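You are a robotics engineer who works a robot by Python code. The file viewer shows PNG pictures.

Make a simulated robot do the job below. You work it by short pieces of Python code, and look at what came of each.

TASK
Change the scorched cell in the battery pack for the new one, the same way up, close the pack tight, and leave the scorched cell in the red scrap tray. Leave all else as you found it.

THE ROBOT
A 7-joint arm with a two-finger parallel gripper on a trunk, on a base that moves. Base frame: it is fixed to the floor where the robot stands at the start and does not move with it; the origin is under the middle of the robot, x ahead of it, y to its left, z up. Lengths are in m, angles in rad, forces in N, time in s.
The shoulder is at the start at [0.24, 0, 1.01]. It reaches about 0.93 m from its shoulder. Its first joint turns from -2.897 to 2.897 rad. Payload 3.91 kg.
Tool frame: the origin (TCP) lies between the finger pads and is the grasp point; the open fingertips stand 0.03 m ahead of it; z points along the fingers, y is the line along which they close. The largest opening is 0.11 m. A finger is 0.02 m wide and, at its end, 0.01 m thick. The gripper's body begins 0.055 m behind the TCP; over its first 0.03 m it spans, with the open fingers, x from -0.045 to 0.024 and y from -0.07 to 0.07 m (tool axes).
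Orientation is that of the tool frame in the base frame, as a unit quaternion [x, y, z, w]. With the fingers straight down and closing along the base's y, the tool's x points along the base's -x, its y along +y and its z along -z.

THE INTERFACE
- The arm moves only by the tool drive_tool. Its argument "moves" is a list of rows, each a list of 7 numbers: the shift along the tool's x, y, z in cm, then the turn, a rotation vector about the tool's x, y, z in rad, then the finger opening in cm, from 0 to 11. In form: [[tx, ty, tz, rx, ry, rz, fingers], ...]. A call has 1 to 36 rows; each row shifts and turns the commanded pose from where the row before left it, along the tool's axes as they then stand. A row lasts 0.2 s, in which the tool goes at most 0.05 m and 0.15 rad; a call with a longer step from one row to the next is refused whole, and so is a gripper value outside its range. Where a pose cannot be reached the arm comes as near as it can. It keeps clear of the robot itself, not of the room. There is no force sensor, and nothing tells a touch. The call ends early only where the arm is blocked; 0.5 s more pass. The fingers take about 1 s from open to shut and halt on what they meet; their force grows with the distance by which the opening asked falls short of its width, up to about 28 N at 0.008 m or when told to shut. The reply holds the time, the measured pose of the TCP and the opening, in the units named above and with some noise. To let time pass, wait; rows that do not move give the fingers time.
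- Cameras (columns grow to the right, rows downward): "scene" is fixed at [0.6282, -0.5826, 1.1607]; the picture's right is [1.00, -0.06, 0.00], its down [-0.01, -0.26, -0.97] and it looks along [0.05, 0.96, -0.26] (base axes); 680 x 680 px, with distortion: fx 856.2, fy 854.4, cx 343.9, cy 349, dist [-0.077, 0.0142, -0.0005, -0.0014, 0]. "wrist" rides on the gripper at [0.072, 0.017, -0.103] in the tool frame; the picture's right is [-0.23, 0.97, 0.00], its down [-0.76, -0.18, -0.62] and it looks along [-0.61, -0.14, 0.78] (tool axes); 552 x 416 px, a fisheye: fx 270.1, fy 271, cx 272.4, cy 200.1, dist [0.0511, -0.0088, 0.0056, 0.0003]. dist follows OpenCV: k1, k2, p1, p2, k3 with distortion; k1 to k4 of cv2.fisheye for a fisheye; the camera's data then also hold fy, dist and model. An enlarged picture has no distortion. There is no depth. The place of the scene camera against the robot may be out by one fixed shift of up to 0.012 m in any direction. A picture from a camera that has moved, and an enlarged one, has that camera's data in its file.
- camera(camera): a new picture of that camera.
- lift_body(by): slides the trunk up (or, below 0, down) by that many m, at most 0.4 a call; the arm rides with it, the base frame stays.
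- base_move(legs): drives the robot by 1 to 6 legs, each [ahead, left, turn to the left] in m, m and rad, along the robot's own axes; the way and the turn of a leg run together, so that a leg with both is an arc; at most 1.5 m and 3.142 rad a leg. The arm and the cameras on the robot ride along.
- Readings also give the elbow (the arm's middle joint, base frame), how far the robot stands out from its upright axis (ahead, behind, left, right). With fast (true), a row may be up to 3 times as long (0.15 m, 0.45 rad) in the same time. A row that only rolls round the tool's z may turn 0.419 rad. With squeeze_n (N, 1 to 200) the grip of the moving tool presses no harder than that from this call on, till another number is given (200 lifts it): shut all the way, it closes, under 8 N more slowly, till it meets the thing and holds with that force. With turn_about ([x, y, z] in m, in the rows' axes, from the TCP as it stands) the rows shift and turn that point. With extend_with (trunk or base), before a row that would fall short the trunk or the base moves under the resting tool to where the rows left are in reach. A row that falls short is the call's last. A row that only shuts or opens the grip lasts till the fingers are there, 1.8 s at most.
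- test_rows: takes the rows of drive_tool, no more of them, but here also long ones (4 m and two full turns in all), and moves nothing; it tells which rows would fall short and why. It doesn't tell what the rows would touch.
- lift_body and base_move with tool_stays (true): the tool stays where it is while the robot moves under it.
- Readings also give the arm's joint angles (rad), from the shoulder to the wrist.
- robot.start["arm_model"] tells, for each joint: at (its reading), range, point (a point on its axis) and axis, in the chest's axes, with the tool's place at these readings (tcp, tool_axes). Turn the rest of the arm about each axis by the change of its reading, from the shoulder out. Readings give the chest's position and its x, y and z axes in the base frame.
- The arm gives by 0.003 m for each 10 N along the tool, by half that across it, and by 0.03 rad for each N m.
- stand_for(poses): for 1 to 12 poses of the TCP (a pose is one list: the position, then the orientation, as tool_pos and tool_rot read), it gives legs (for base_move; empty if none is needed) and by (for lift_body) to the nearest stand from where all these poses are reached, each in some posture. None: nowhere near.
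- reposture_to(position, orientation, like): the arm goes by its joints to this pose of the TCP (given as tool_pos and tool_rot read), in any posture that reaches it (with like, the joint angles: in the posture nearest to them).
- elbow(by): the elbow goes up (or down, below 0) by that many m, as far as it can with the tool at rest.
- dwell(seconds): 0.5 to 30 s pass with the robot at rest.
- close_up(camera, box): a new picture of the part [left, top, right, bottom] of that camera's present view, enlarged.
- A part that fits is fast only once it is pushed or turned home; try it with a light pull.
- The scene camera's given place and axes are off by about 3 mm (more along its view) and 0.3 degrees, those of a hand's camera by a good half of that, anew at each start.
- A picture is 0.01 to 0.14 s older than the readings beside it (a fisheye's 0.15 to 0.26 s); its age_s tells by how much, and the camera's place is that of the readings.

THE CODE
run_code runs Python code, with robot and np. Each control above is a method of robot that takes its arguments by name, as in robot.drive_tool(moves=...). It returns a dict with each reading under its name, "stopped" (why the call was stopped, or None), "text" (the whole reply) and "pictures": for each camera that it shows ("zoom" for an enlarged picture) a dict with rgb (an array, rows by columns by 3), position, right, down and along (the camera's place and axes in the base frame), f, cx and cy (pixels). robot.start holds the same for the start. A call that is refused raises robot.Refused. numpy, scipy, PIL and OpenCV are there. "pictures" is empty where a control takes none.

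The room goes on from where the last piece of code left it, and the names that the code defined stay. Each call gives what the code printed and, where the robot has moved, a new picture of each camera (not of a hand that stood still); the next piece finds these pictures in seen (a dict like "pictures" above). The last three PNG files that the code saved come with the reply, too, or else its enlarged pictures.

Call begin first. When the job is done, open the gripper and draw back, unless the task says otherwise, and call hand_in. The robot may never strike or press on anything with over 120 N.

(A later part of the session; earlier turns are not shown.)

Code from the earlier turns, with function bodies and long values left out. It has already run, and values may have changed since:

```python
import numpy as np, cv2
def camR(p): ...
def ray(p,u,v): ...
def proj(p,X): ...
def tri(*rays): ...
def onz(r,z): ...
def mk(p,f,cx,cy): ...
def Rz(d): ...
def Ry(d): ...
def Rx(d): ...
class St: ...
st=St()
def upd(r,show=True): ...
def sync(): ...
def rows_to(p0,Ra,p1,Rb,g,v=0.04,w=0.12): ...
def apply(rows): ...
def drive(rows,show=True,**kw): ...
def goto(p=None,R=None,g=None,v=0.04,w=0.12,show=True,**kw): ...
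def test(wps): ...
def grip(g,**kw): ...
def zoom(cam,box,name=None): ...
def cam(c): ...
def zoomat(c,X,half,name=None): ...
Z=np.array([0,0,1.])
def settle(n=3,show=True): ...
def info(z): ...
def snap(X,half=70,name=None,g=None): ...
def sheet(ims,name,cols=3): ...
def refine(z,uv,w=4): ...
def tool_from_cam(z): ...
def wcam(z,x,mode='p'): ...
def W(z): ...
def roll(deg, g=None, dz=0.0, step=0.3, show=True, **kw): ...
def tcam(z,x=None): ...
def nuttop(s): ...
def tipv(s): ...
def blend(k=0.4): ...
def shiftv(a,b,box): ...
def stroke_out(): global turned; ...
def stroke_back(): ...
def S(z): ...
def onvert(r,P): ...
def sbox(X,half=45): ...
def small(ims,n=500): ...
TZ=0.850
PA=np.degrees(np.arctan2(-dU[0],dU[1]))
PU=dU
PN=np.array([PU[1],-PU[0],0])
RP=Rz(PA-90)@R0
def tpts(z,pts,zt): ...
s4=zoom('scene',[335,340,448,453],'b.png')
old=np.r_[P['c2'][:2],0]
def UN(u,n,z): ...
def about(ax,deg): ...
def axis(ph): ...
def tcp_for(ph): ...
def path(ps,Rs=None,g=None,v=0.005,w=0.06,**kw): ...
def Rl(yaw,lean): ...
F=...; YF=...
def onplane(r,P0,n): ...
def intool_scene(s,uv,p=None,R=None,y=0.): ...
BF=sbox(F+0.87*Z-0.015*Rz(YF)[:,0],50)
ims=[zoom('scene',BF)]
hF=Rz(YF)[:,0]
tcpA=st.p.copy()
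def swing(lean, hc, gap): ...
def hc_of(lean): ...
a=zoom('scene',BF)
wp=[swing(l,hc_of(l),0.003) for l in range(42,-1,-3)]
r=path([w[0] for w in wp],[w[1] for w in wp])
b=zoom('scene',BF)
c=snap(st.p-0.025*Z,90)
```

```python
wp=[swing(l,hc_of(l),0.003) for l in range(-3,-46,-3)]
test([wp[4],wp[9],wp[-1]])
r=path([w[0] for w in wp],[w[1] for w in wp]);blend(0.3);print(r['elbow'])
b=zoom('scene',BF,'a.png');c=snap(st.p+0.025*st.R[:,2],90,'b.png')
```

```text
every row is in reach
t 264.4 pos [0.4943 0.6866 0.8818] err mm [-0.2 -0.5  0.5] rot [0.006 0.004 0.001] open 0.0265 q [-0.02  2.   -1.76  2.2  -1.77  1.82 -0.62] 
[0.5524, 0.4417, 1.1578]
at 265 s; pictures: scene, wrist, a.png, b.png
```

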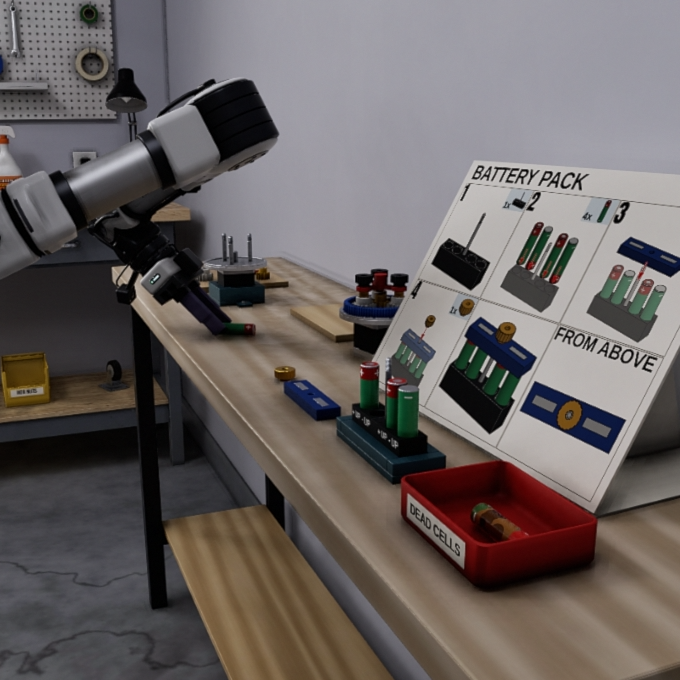

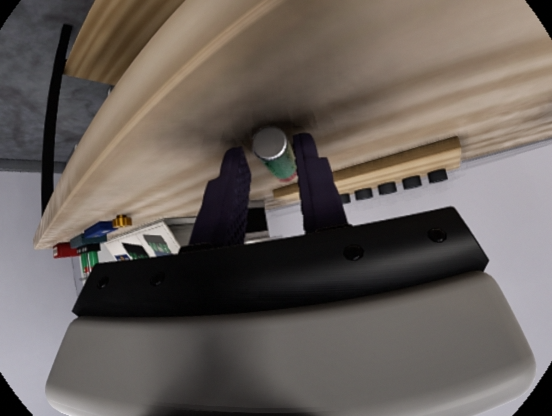

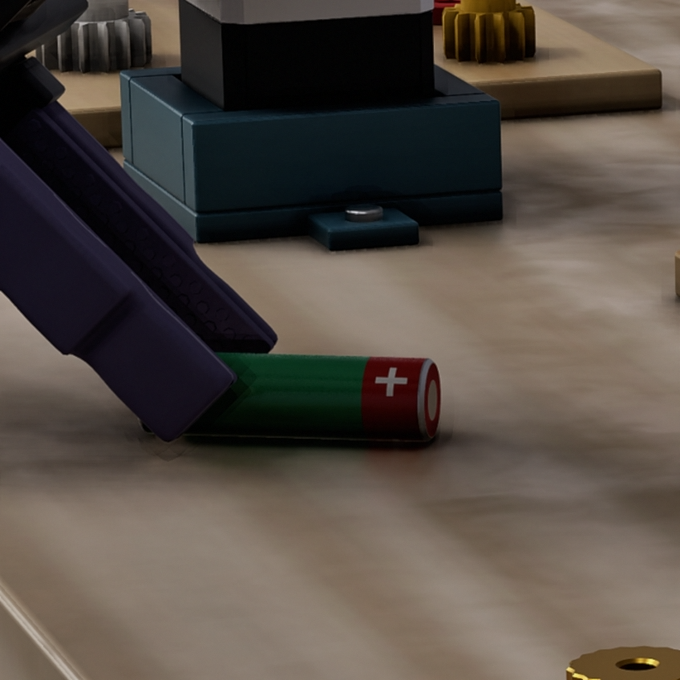

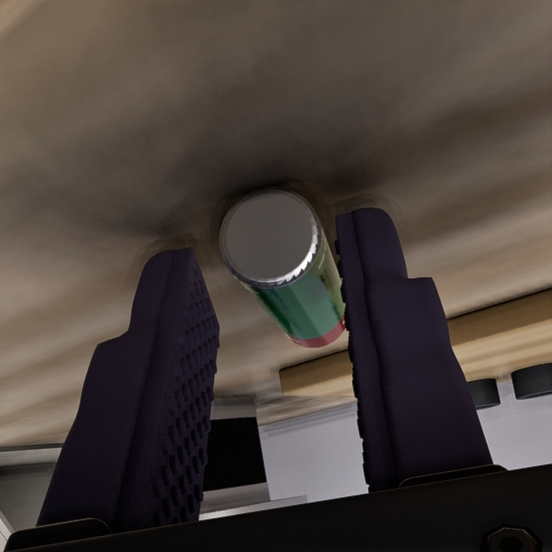

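```python
goto(st.p-0.0022*Z+0.0008*st.R[:,1],v=0.002)
grip(0,squeeze_n=6);drive([[0,0,0,0,0,0,0]]*3,squeeze_n=200)
a=zoom('scene',BF);b=zoom('wrist',[200,90,340,230])
r=goto(st.p+0.012*Z,v=0.003);c=zoom('scene',BF)
if r['opening']>0.012:
    goto(st.p+0.08*Z,v=0.012);blend(0.3)
    r=goto(F+0.97*Z,Rl(YF,0),v=0.02,w=0.07);blend(0.3);print(r['elbow'])
d=zoom('scene',sbox(F+0.93*Z,50));e=zoom('wrist',[200,90,340,230])
sheet(small([a,b,c,d,e]),'a.png',3)
```

```text
t 266.1 pos [0.494  0.6878 0.8797] err mm [-0.6  0.   0.5] rot [0.005 0.005 0.003] open 0.0265 q [-0.02  2.   -1.76  2.2  -1.77  1.81 -0.62] 
t 267.9 pos [0.4939 0.6879 0.8797] err mm [-0.7  0.1  0.5] rot [ 0.     0.001 -0.001] open 0.0179 q [-0.03  2.   -1.76  2.2  -1.77  1.82 -0.62] 
t 268.6 pos [0.4939 0.6879 0.8797] err mm [-0.7  0.1  0.5] rot [ 0.     0.001 -0.001] open 0.0171 q [-0.03  2.   -1.76  2.2  -1.77  1.82 -0.62] 
t 269.7 pos [0.4933 0.6875 0.8907] err mm [-1.3 -0.3 -0.5] rot [-0.002  0.002 -0.001] open 0.0171 q [-0.02  2.02 -1.74  2.2  -1.75  1.82 -0.63] 
t 271.6 pos [0.4939 0.6867 0.9694] err mm [-0.7 -1.1 -1.8] rot [-0.001  0.003  0.001] open 0.0171 q [ 0.06  2.11 -1.56  2.16 -1.62  1.88 -0.75] 
t 274.4 pos [0.557  0.6745 0.9691] err mm [ 1.6 -1.2 -0.9] rot [0.004 0.002 0.001] open 0.0171 q [ 0.33  1.81 -1.32  1.85 -1.27  1.74 -1.21] 
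[0.5853, 0.3194, 1.1052]
at 274 s; pictures: scene, wrist, a.png
```

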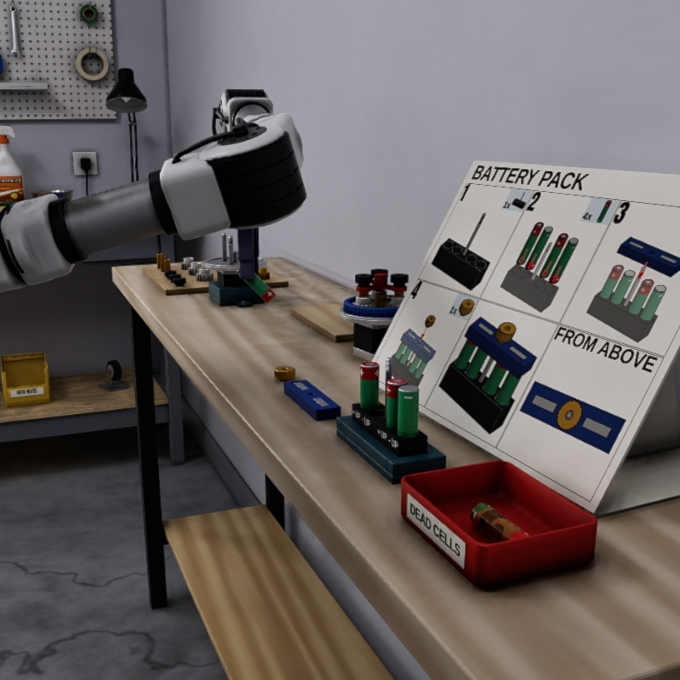

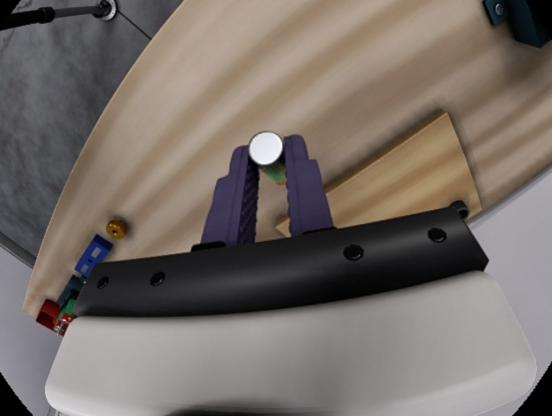

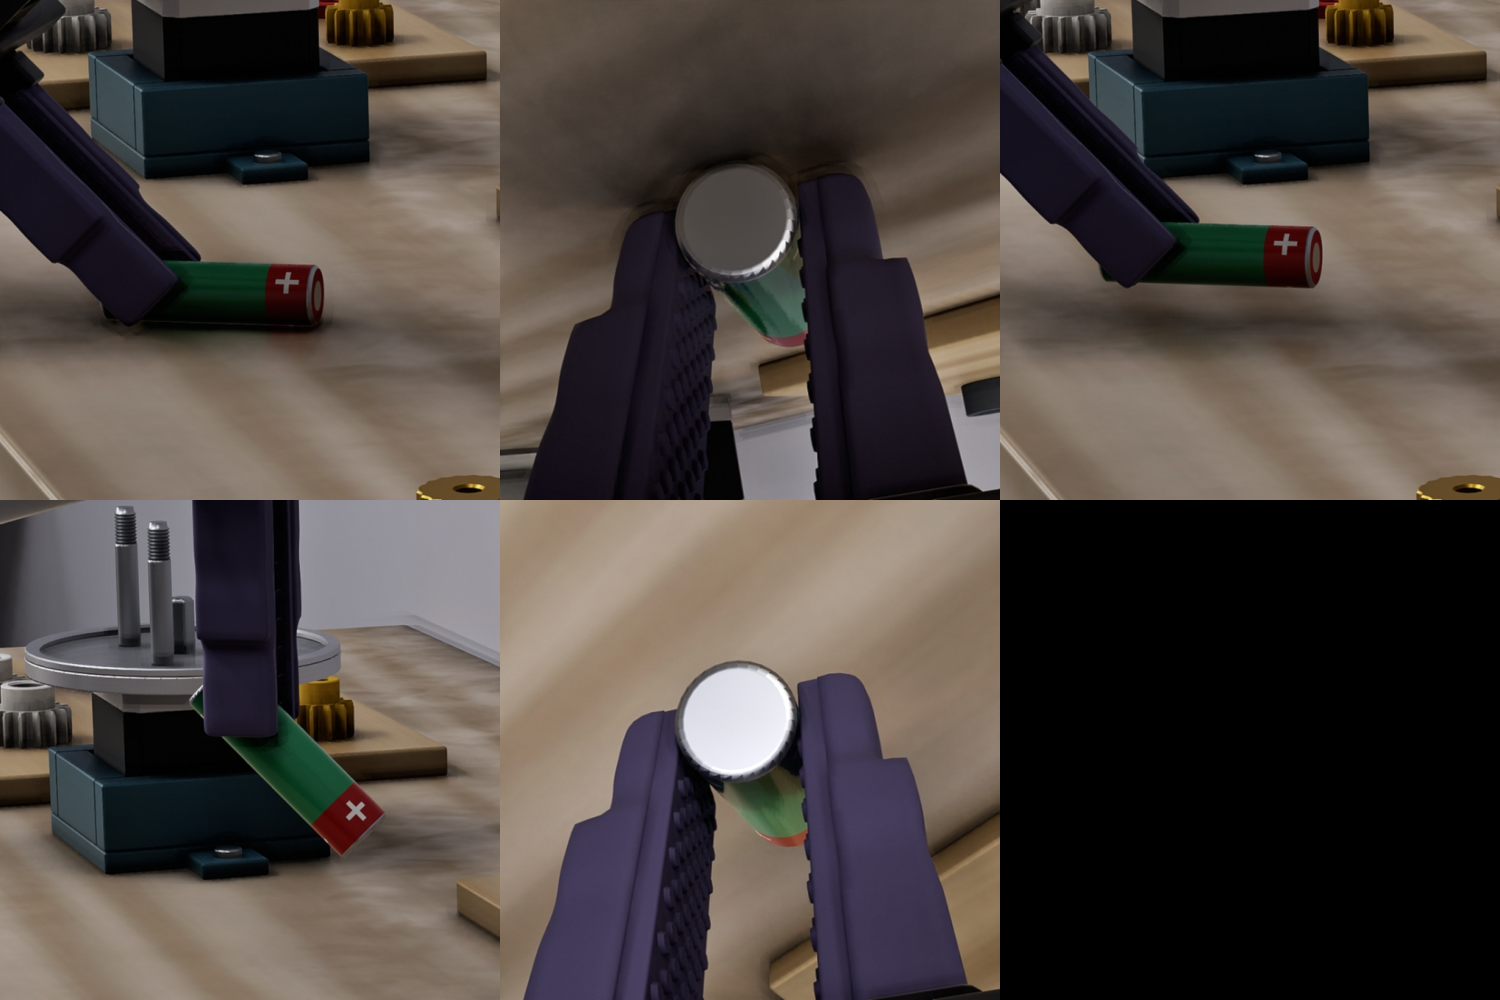

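```python
M=np.array([0.62,0.30,1.03])
goto(F+1.03*Z,v=0.02);goto(M,Rl(0,0),v=0.025);blend(0.3);settle(1)
sM=zoom('scene',sbox(M-0.04*Z+[0.015,0,0],56),'a.png');pM,RM=st.p.copy(),st.R.copy();print(info(sM))
wM=zoom('wrist',[220,110,320,210],'b.png');print(info(wM))
RI=Rl(PA-90,45)
plus_t=np.array([-0.0345,0,0.0655])
pin=old+0.8635*Z-RI@plus_t;print(pin)
test([(old+1.06*Z,RP),(pin+0.10*Z,RI),(pin+0.03*Z,RI),(pin,RI)])
```

```text
t 275.7 pos [0.556  0.6765 1.0296] err mm [ 0.6  0.8 -0.4] rot [-0.007  0.     0.001] open 0.0171 q [ 0.3   1.89 -1.24  1.75 -1.19  1.82 -1.24] 
t 279.4 pos [0.6167 0.2998 1.0315] err mm [-3.3 -0.2  1.5] rot [-0.008 -0.    -0.004] open 0.0171 q [ 1.36  1.87 -1.12  2.   -1.1   1.83 -2.19] 
avg [0.6165 0.3002 1.0317] err [-2.51  0.26  1.25] sd [0. 0. 0.] rot [-0.0076  0.     -0.0028] open 0.0171
{'f': 5177.3, 'cx': 575.5, 'cy': 704.1}
{'f': 1429.0, 'cx': 289.2, 'cy': 497.1}
[0.7127 0.184  0.9342]
every row is in reach
at 280 s; pictures: scene, wrist, a.png, b.png
```

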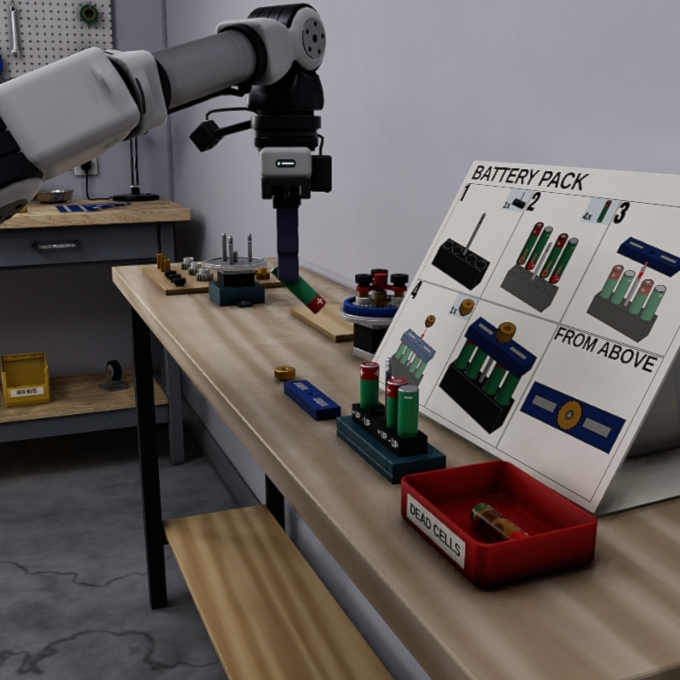

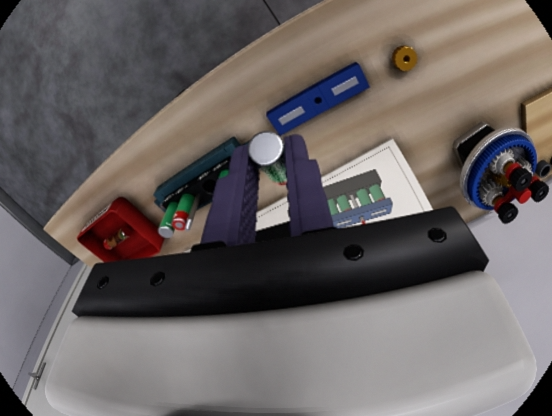

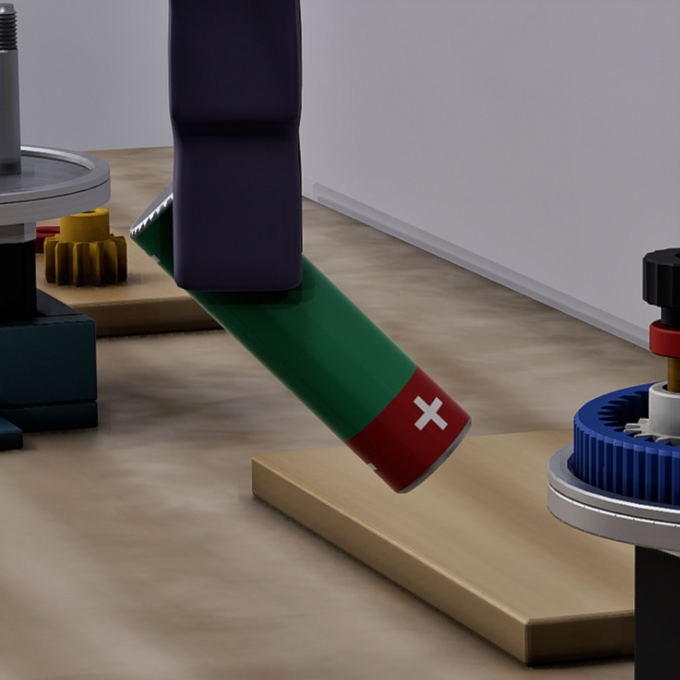

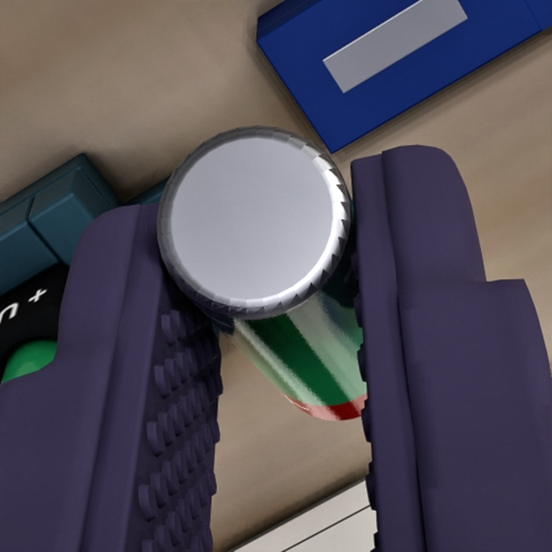

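```python
f_=lambda uv,y=0.: intool_scene(sM,uv,pM,RM,y)
l0,l1,u0,u1=f_((131,236)),f_((397,492)),f_((302,254)),f_((471,416))
print('angles',[np.degrees(np.arctan2(-(b_-a_)[0],(b_-a_)[2])) for a_,b_ in((l0,l1),(u0,u1))],'dia',np.linalg.norm(l1-u1))
tip=f_((238,291),-0.016);fa,fb=f_((235,10),-0.018),f_((238,270),-0.018);print('tip',tip,'finger angle',np.degrees(np.arctan2(-(fb-fa)[0],(fb-fa)[2])))
off=np.array([0,0,0.03])-tip;off[1]=0
pe=f_((437,456))+off;print('plus end',pe,'raw',f_((437,456)))
ax_t=np.array([-1,0,1])/np.sqrt(2);me=pe-0.065*ax_t;print('minus end',me)
print('wrist minus',onplane(ray(tcam(wM),253,219),me,ax_t),'plus rim',onplane(ray(tcam(wM),335,420),pe,ax_t))
```

```text
angles [np.float64(44.83648295788961), np.float64(45.20671658986292)] dia 0.018629680159532692
tip [ 0.0017 -0.016   0.0284] finger angle -0.30454687385484785
plus end [-0.0339 -0.      0.0623] raw [-0.0322 -0.      0.0607]
minus end [ 0.0121 -0.      0.0163]
wrist minus [ 0.0114 -0.0005  0.0157] plus rim [-0.0407 -0.002   0.0555]
at 280 s; pictures: none, as the robot has not moved
```

```python
plus_t=np.array([-0.0342,0,0.062]);minus_t=np.array([0.0117,0,0.016])
pin=old+0.8635*Z-RI@plus_t
goto(old-0.02*PN+1.06*Z,RP,v=0.025);blend(0.3)
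r=goto(pin+0.10*Z,RI,v=0.02,w=0.07);blend(0.4);print(r['elbow'])
r=goto(pin+0.075*Z,RI,v=0.01);blend(0.4)
BI=[320,300,450,430]
a=zoom('scene',BI,'a.png');b=snap(old+0.93*Z,80,'b.png');print(info(a),info(b))
```

```text
t 282.4 pos [0.6869 0.1993 1.0618] err mm [0.4 1.3 1.8] rot [0.002 0.003 0.003] open 0.0171 q [ 1.41  2.   -1.27  1.65 -1.11  1.81 -1.38] 
t 285.2 pos [0.7124 0.1872 1.0325] err mm [0.4 1.  1. ] rot [0.004 0.001 0.005] open 0.0171 q [ 1.32  1.72 -1.31  1.26 -0.67  1.91 -1.5 ] 
[0.4136, 0.0344, 1.0726]
t 286.2 pos [0.712  0.1856 1.0072] err mm [ 0.  -0.6  0.7] rot [0.004 0.001 0.005] open 0.0171 q [ 1.33  1.68 -1.33  1.29 -0.71  1.88 -1.52] 
{'f': 4460.4, 'cx': 124.9, 'cy': 256.2} {'f': 867.3, 'cx': 234.7, 'cy': 366.2}
at 287 s; pictures: scene, wrist, a.png, b.png
```

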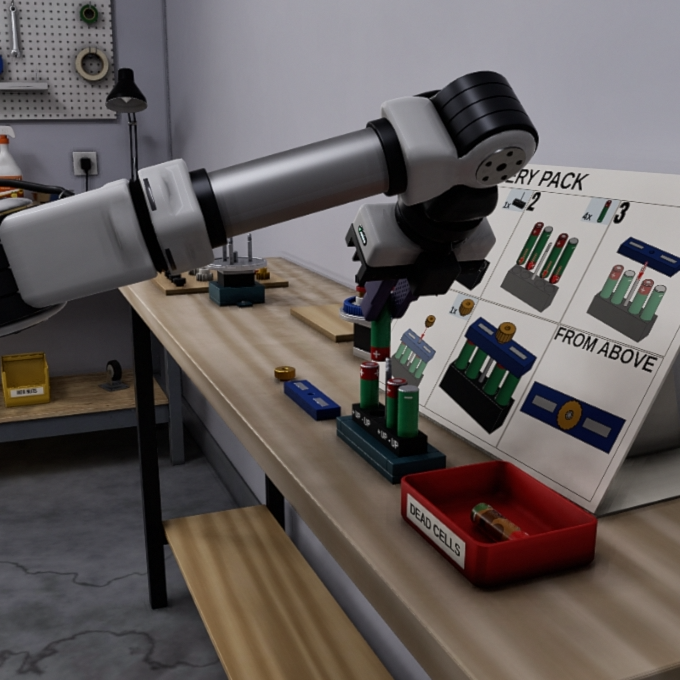

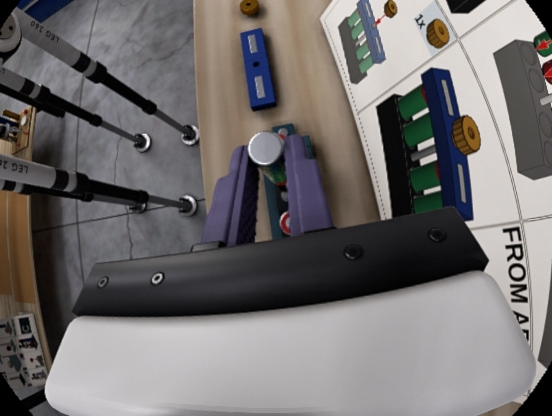

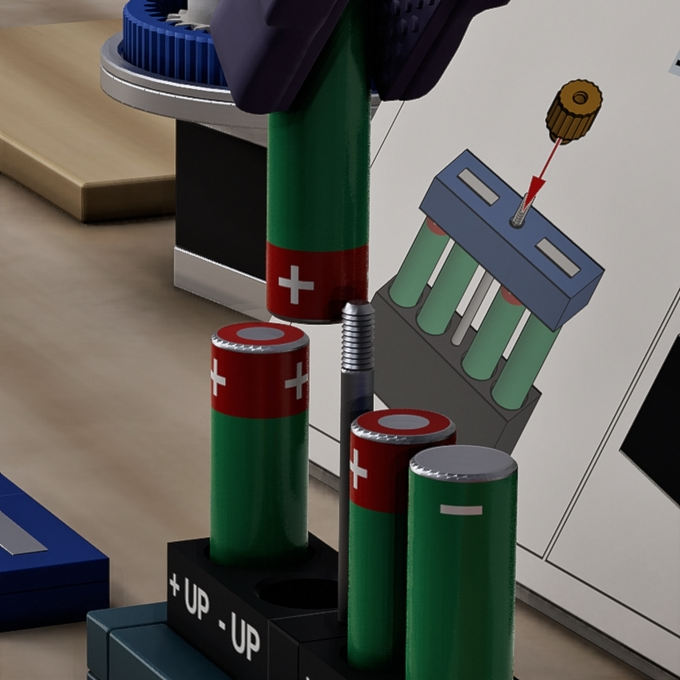

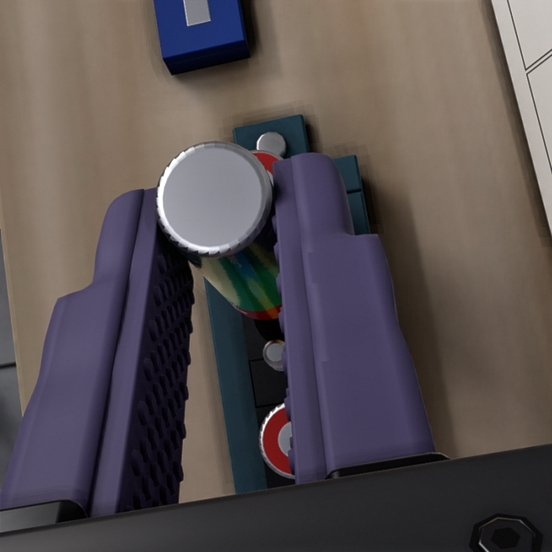

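```python
def rel_stud(z,uv):
    tp,tR=tool_from_cam(z);X=onz(ray(W(z),*uv),0.9456)
    tgt=X+0.0193*PU
    pe=tp+tR@(plus_t+np.array([-0.0003,-0.0005,-0.0003]));d=pe-tgt
    print('plus end minus pocket: U %.1f N %.1f mm, z %.4f'%(d@PU*1000,d@PN*1000,pe[2]))
rel_stud(b,(275,354))
r=goto(pin+0.027*Z,RI,v=0.008);blend(0.3)
BI=[340,365,420,445]
a=zoom('scene',BI,'a.png');b=snap(old+0.93*Z,60,'b.png');print(info(a),info(b))
```

```text
plus end minus pocket: U -1.4 N -0.6 mm, z 0.9394
t 289.1 pos [0.712 0.186 0.958] err mm [ 0.  -0.2 -0.5] rot [-0.006  0.001 -0.006] open 0.0171 q [ 1.35  1.61 -1.39  1.35 -0.78  1.82 -1.55] 
{'f': 7241.7, 'cx': 33.8, 'cy': -135.7} {'f': 1177.5, 'cx': 278.2, 'cy': 458.2}
at 290 s; pictures: scene, wrist, a.png, b.png
```

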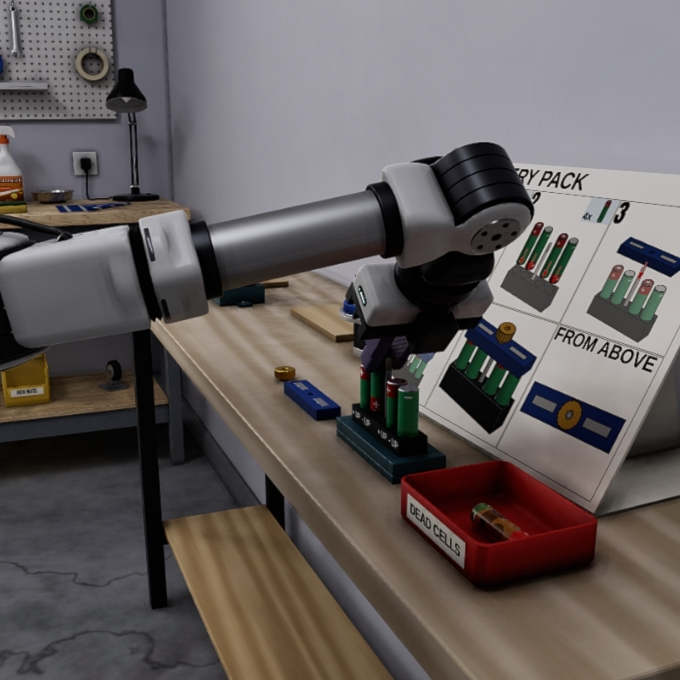

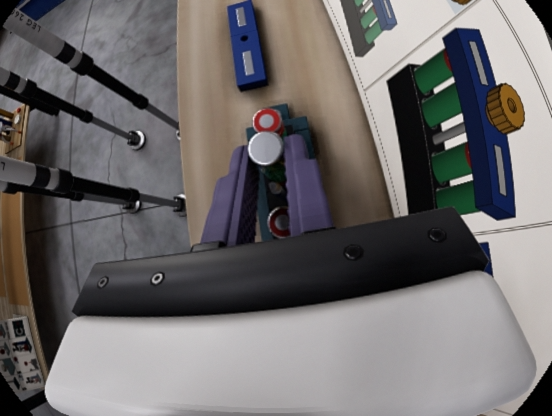

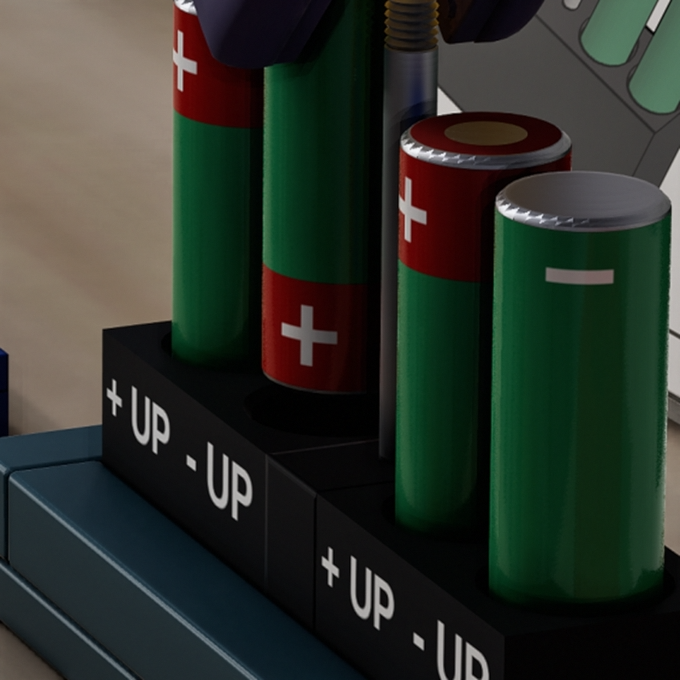

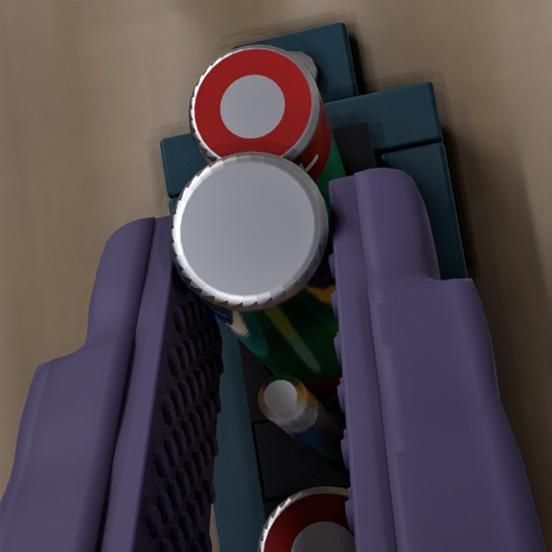

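```python
rel_stud(b,(280,396))
tp,tR=tool_from_cam(b);X1=onz(ray(W(b),252,106),0.9285);pe=tp+tR@(plus_t+np.array([-0.0003,-0.0005,-0.0003]));d=pe-(X1-0.0243*PU);print('via cell 1: U %.1f N %.1f'%(d@PU*1000,d@PN*1000))
goto(st.p+0.0012*PU-0.0005*PN-0.003*Z,v=0.002)
a=zoom('scene',BI,'a.png');b=snap(old+0.93*Z,60,'b.png')
```

```text
plus end minus pocket: U -1.3 N 0.4 mm, z 0.8893
via cell 1: U -1.4 N 0.0
t 290.7 pos [0.7121 0.1873 0.9553] err mm [ 1.   0.2 -0.1] rot [ 0.001 -0.001 -0.001] open 0.0171 q [ 1.35  1.6  -1.39  1.35 -0.78  1.82 -1.55]
at 292 s; pictures: scene, wrist, a.png, b.png
```

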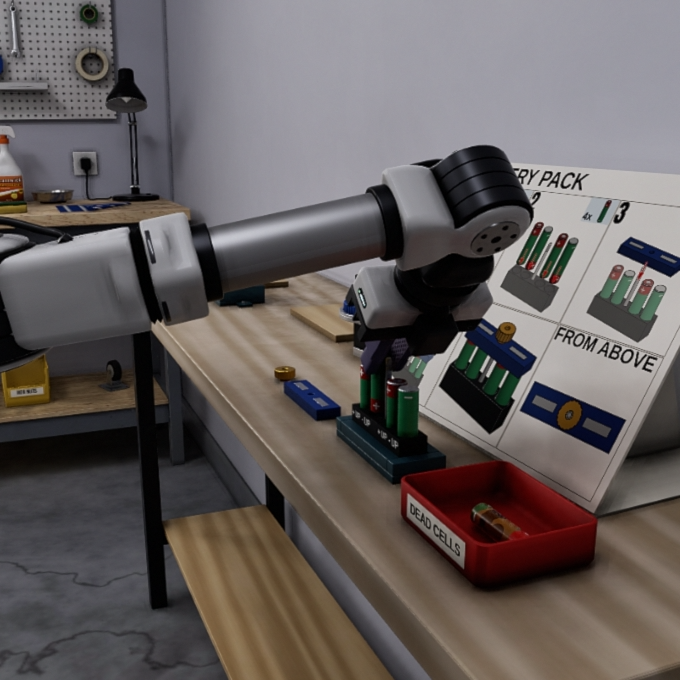

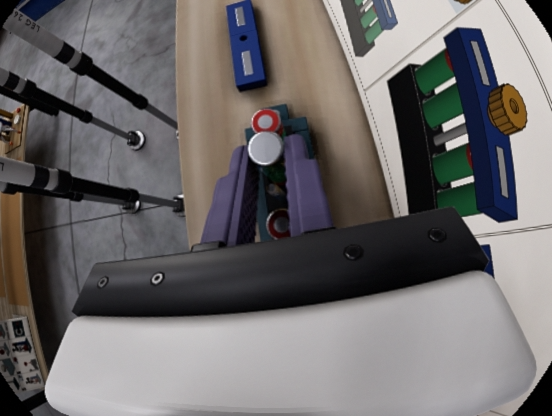

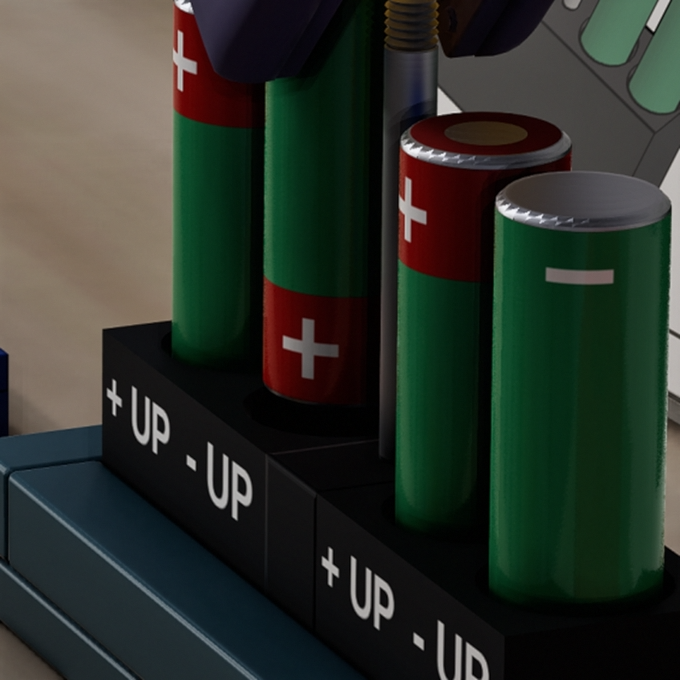

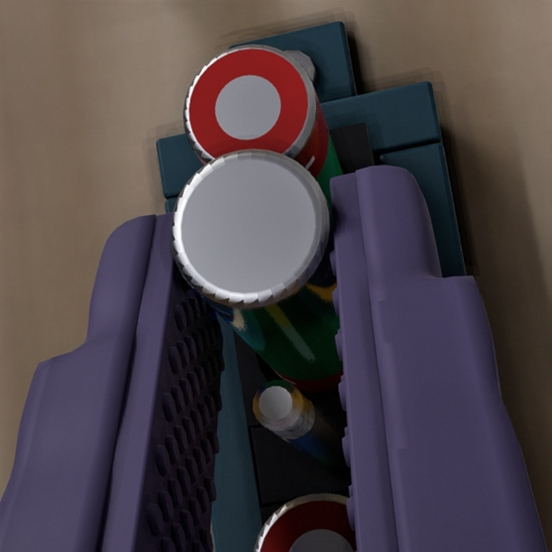

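```python
def rel1(z,uv):
    tp,tR=tool_from_cam(z);X1=onz(ray(W(z),*uv),0.9285);pe=tp+tR@(plus_t+np.array([-0.0003,-0.0005,-0.0003]));d=pe-(X1-0.0243*PU);print('via cell 1: U %.1f N %.1f'%(d@PU*1000,d@PN*1000))
rel_stud(b,(275,403));rel1(b,(248,107))
a0=a
goto(st.p+0.0004*PU-0.001*PN)
a=zoom('scene',BI);print(shiftv(a0,a,(255,280,370,400)))
ims=[a]
for dz in (0.002,0.002,0.003):
    goto(st.p-dz*Z,v=0.0015);ims.append(zoom('scene',BI));print(shiftv(ims[-2],ims[-1],(255,280,370,385)))
sheet(ims,'a.png',2)
```

```text
plus end minus pocket: U -0.1 N 1.1 mm, z 0.8881
via cell 1: U -0.5 N 0.6
t 292.2 pos [0.7099 0.1872 0.9565] err mm [-0.1  0.1  1.1] rot [ 0.001 -0.001 -0.001] open 0.0171 q [ 1.36  1.6  -1.39  1.36 -0.78  1.82 -1.55] 
(-19, 0, 0.99)
t 293.0 pos [0.7104 0.1878 0.9535] err mm [0.4 0.7 0.1] rot [ 0.001 -0.001 -0.001] open 0.0171 q [ 1.36  1.6  -1.39  1.36 -0.78  1.81 -1.55] 
(-4, 22, 0.99)
t 293.6 pos [0.7099 0.1869 0.9525] err mm [-0.1 -0.2  1.1] rot [ 0.    -0.003 -0.   ] open 0.0171 q [ 1.36  1.6  -1.39  1.36 -0.78  1.81 -1.55] 
(4, 7, 0.99)
t 294.4 pos [0.7121 0.1877 0.947 ] err mm [ 2.1  0.6 -1.4] rot [ 0.001 -0.001 -0.001] open 0.0171 q [ 1.36  1.59 -1.39  1.36 -0.79  1.81 -1.56] 
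(4, 22, 0.56)
at 294 s; pictures: scene, wrist, a.png
```

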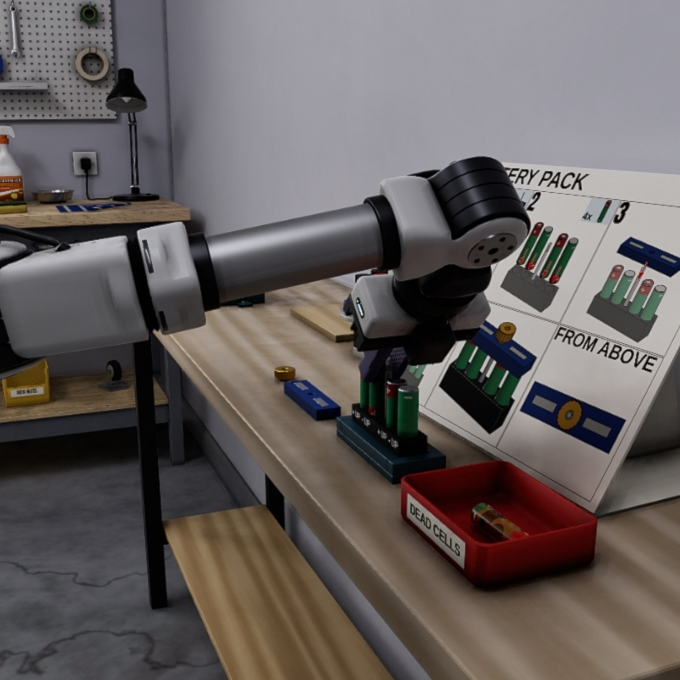

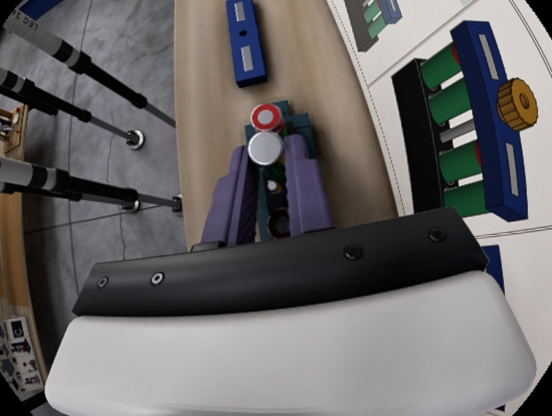

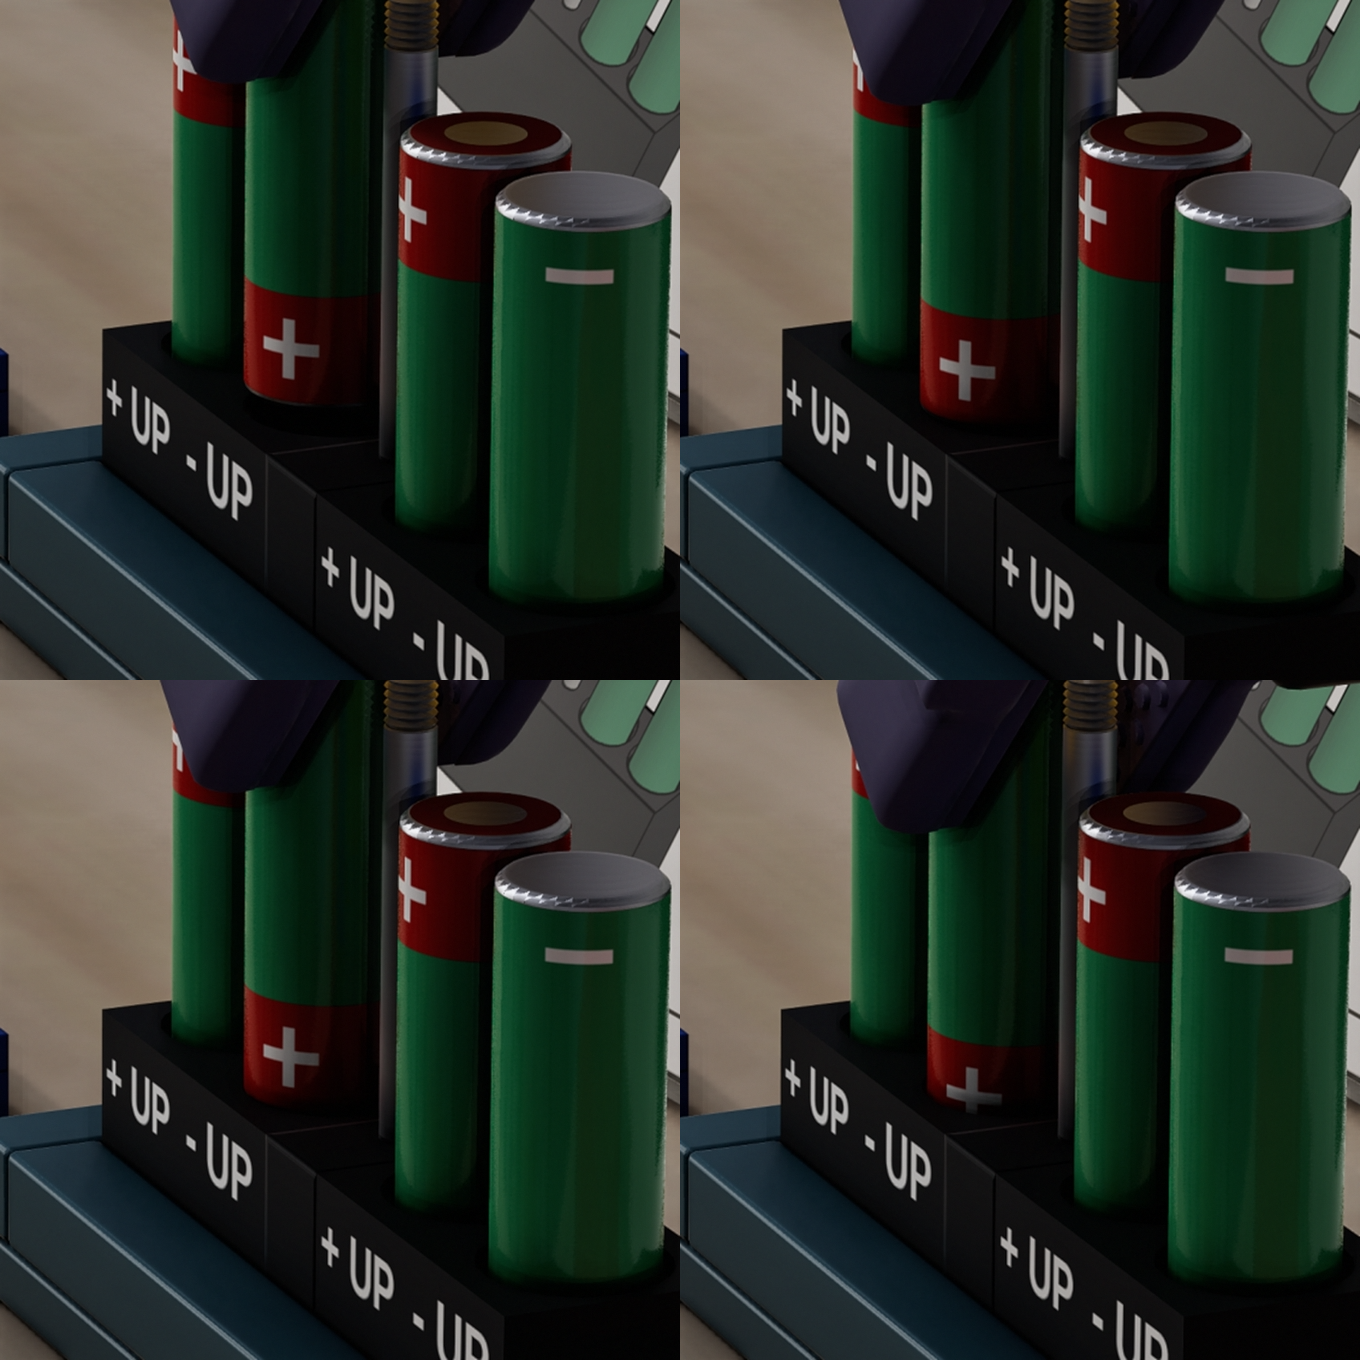

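```python
BI=[335,340,448,453]
goto(st.p+0.0006*PN-0.011*Z,v=0.002);ims=[zoom('scene',BI)]
for i in range(5):
    goto(st.p-0.002*Z,v=0.002);ims.append(zoom('scene',BI));sv=shiftv(ims[-2],ims[-1],(150,170,290,340));print(sv)
    if sv[1]<5: break
sheet(small(ims),'a.png',3)
```

```text
t 295.9 pos [0.7103 0.1879 0.9385] err mm [-0.3  0.6  1.1] rot [-0.002 -0.002 -0.001] open 0.0171 q [ 1.36  1.58 -1.4   1.37 -0.8   1.8  -1.56] 
t 296.5 pos [0.7111 0.1875 0.9359] err mm [0.5 0.2 0.5] rot [-0.002  0.     0.002] open 0.0171 q [ 1.36  1.57 -1.4   1.37 -0.81  1.8  -1.56] 
(0, 14, 0.98)
t 296.9 pos [0.7111 0.1871 0.934 ] err mm [ 0.5 -0.2  0.6] rot [-0.002  0.     0.002] open 0.0171 q [ 1.36  1.57 -1.4   1.37 -0.81  1.8  -1.57] 
(0, 5, 0.97)
t 297.4 pos [0.7104 0.1877 0.9321] err mm [-0.2  0.4  0.7] rot [-0.003 -0.004  0.001] open 0.0171 q [ 1.36  1.57 -1.4   1.38 -0.81  1.79 -1.56] 
(0, 3, 0.95)
at 297 s; pictures: scene, wrist, a.png
```

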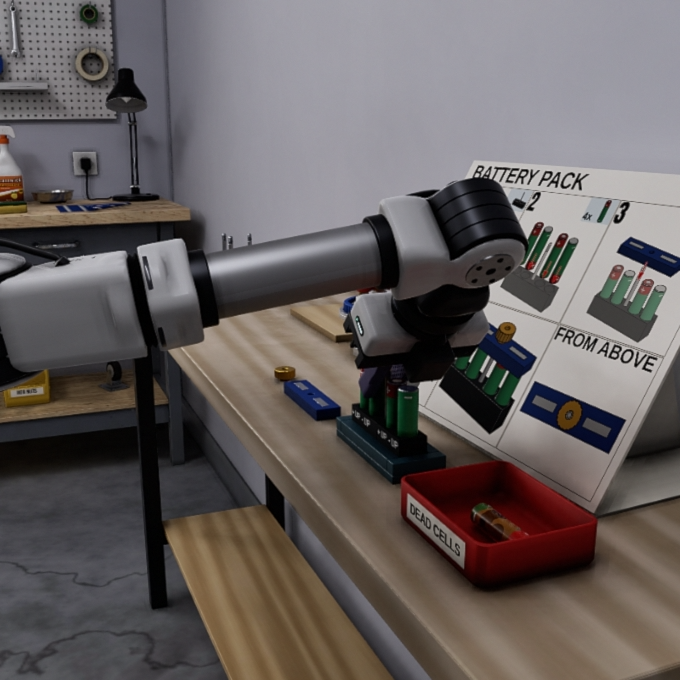

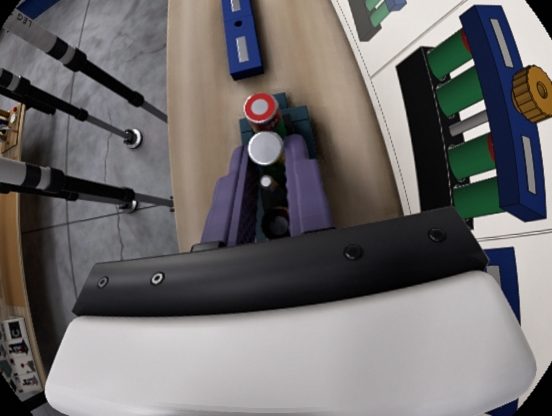

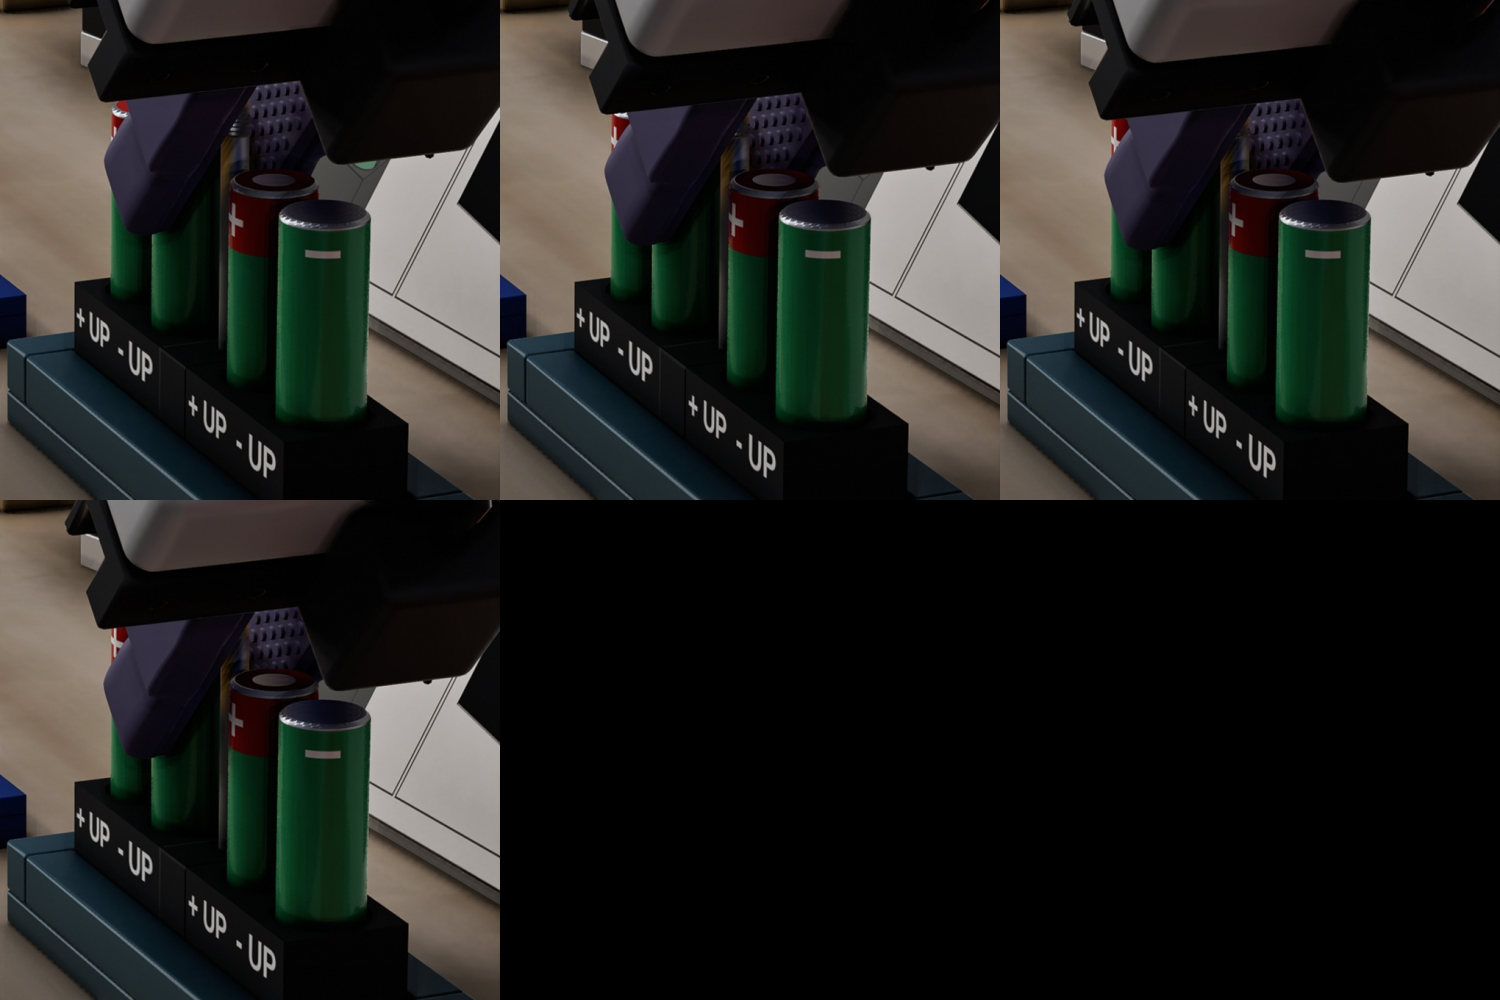

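```python
drive([[0,0,0,0,0,0,0]]*2,squeeze_n=4)
grip(3.2);blend(0.4)
goto(st.p+0.06*Z,v=0.01,squeeze_n=200);blend(0.3)
r=goto(old+1.0*Z,RP,v=0.02,w=0.08);blend(0.3);print(r['elbow'])
a=zoom('scene',BI);b=snap(old+0.925*Z,80,'b.png')
sheet([s4,a],'a.png',2)
```

```text
t 298.4 pos [0.7107 0.1881 0.9326] err mm [0.1 0.8 1.2] rot [-0.003 -0.004  0.001] open 0.0178 q [ 1.37  1.57 -1.4   1.38 -0.81  1.79 -1.56] 
t 299.2 pos [0.7107 0.1882 0.9325] err mm [0.1 0.9 1.1] rot [-0.003 -0.004  0.001] open 0.0314 q [ 1.36  1.57 -1.4   1.38 -0.81  1.79 -1.56] 
t 300.9 pos [0.7124 0.1872 0.9905] err mm [ 1.8 -0.5 -1.3] rot [-0.002 -0.003  0.001] open 0.0314 q [ 1.34  1.64 -1.34  1.33 -0.75  1.86 -1.51] 
t 303.3 pos [0.7061 0.2045 0.9991] err mm [ 0.7 -0.2 -0.9] rot [-0.006 -0.001 -0.004] open 0.0314 q [ 1.39  1.96 -1.4   1.72 -1.17  1.67 -1.35] 
[0.3828, 0.0433, 1.1554]
at 304 s; pictures: scene, wrist, b.png, a.png
```

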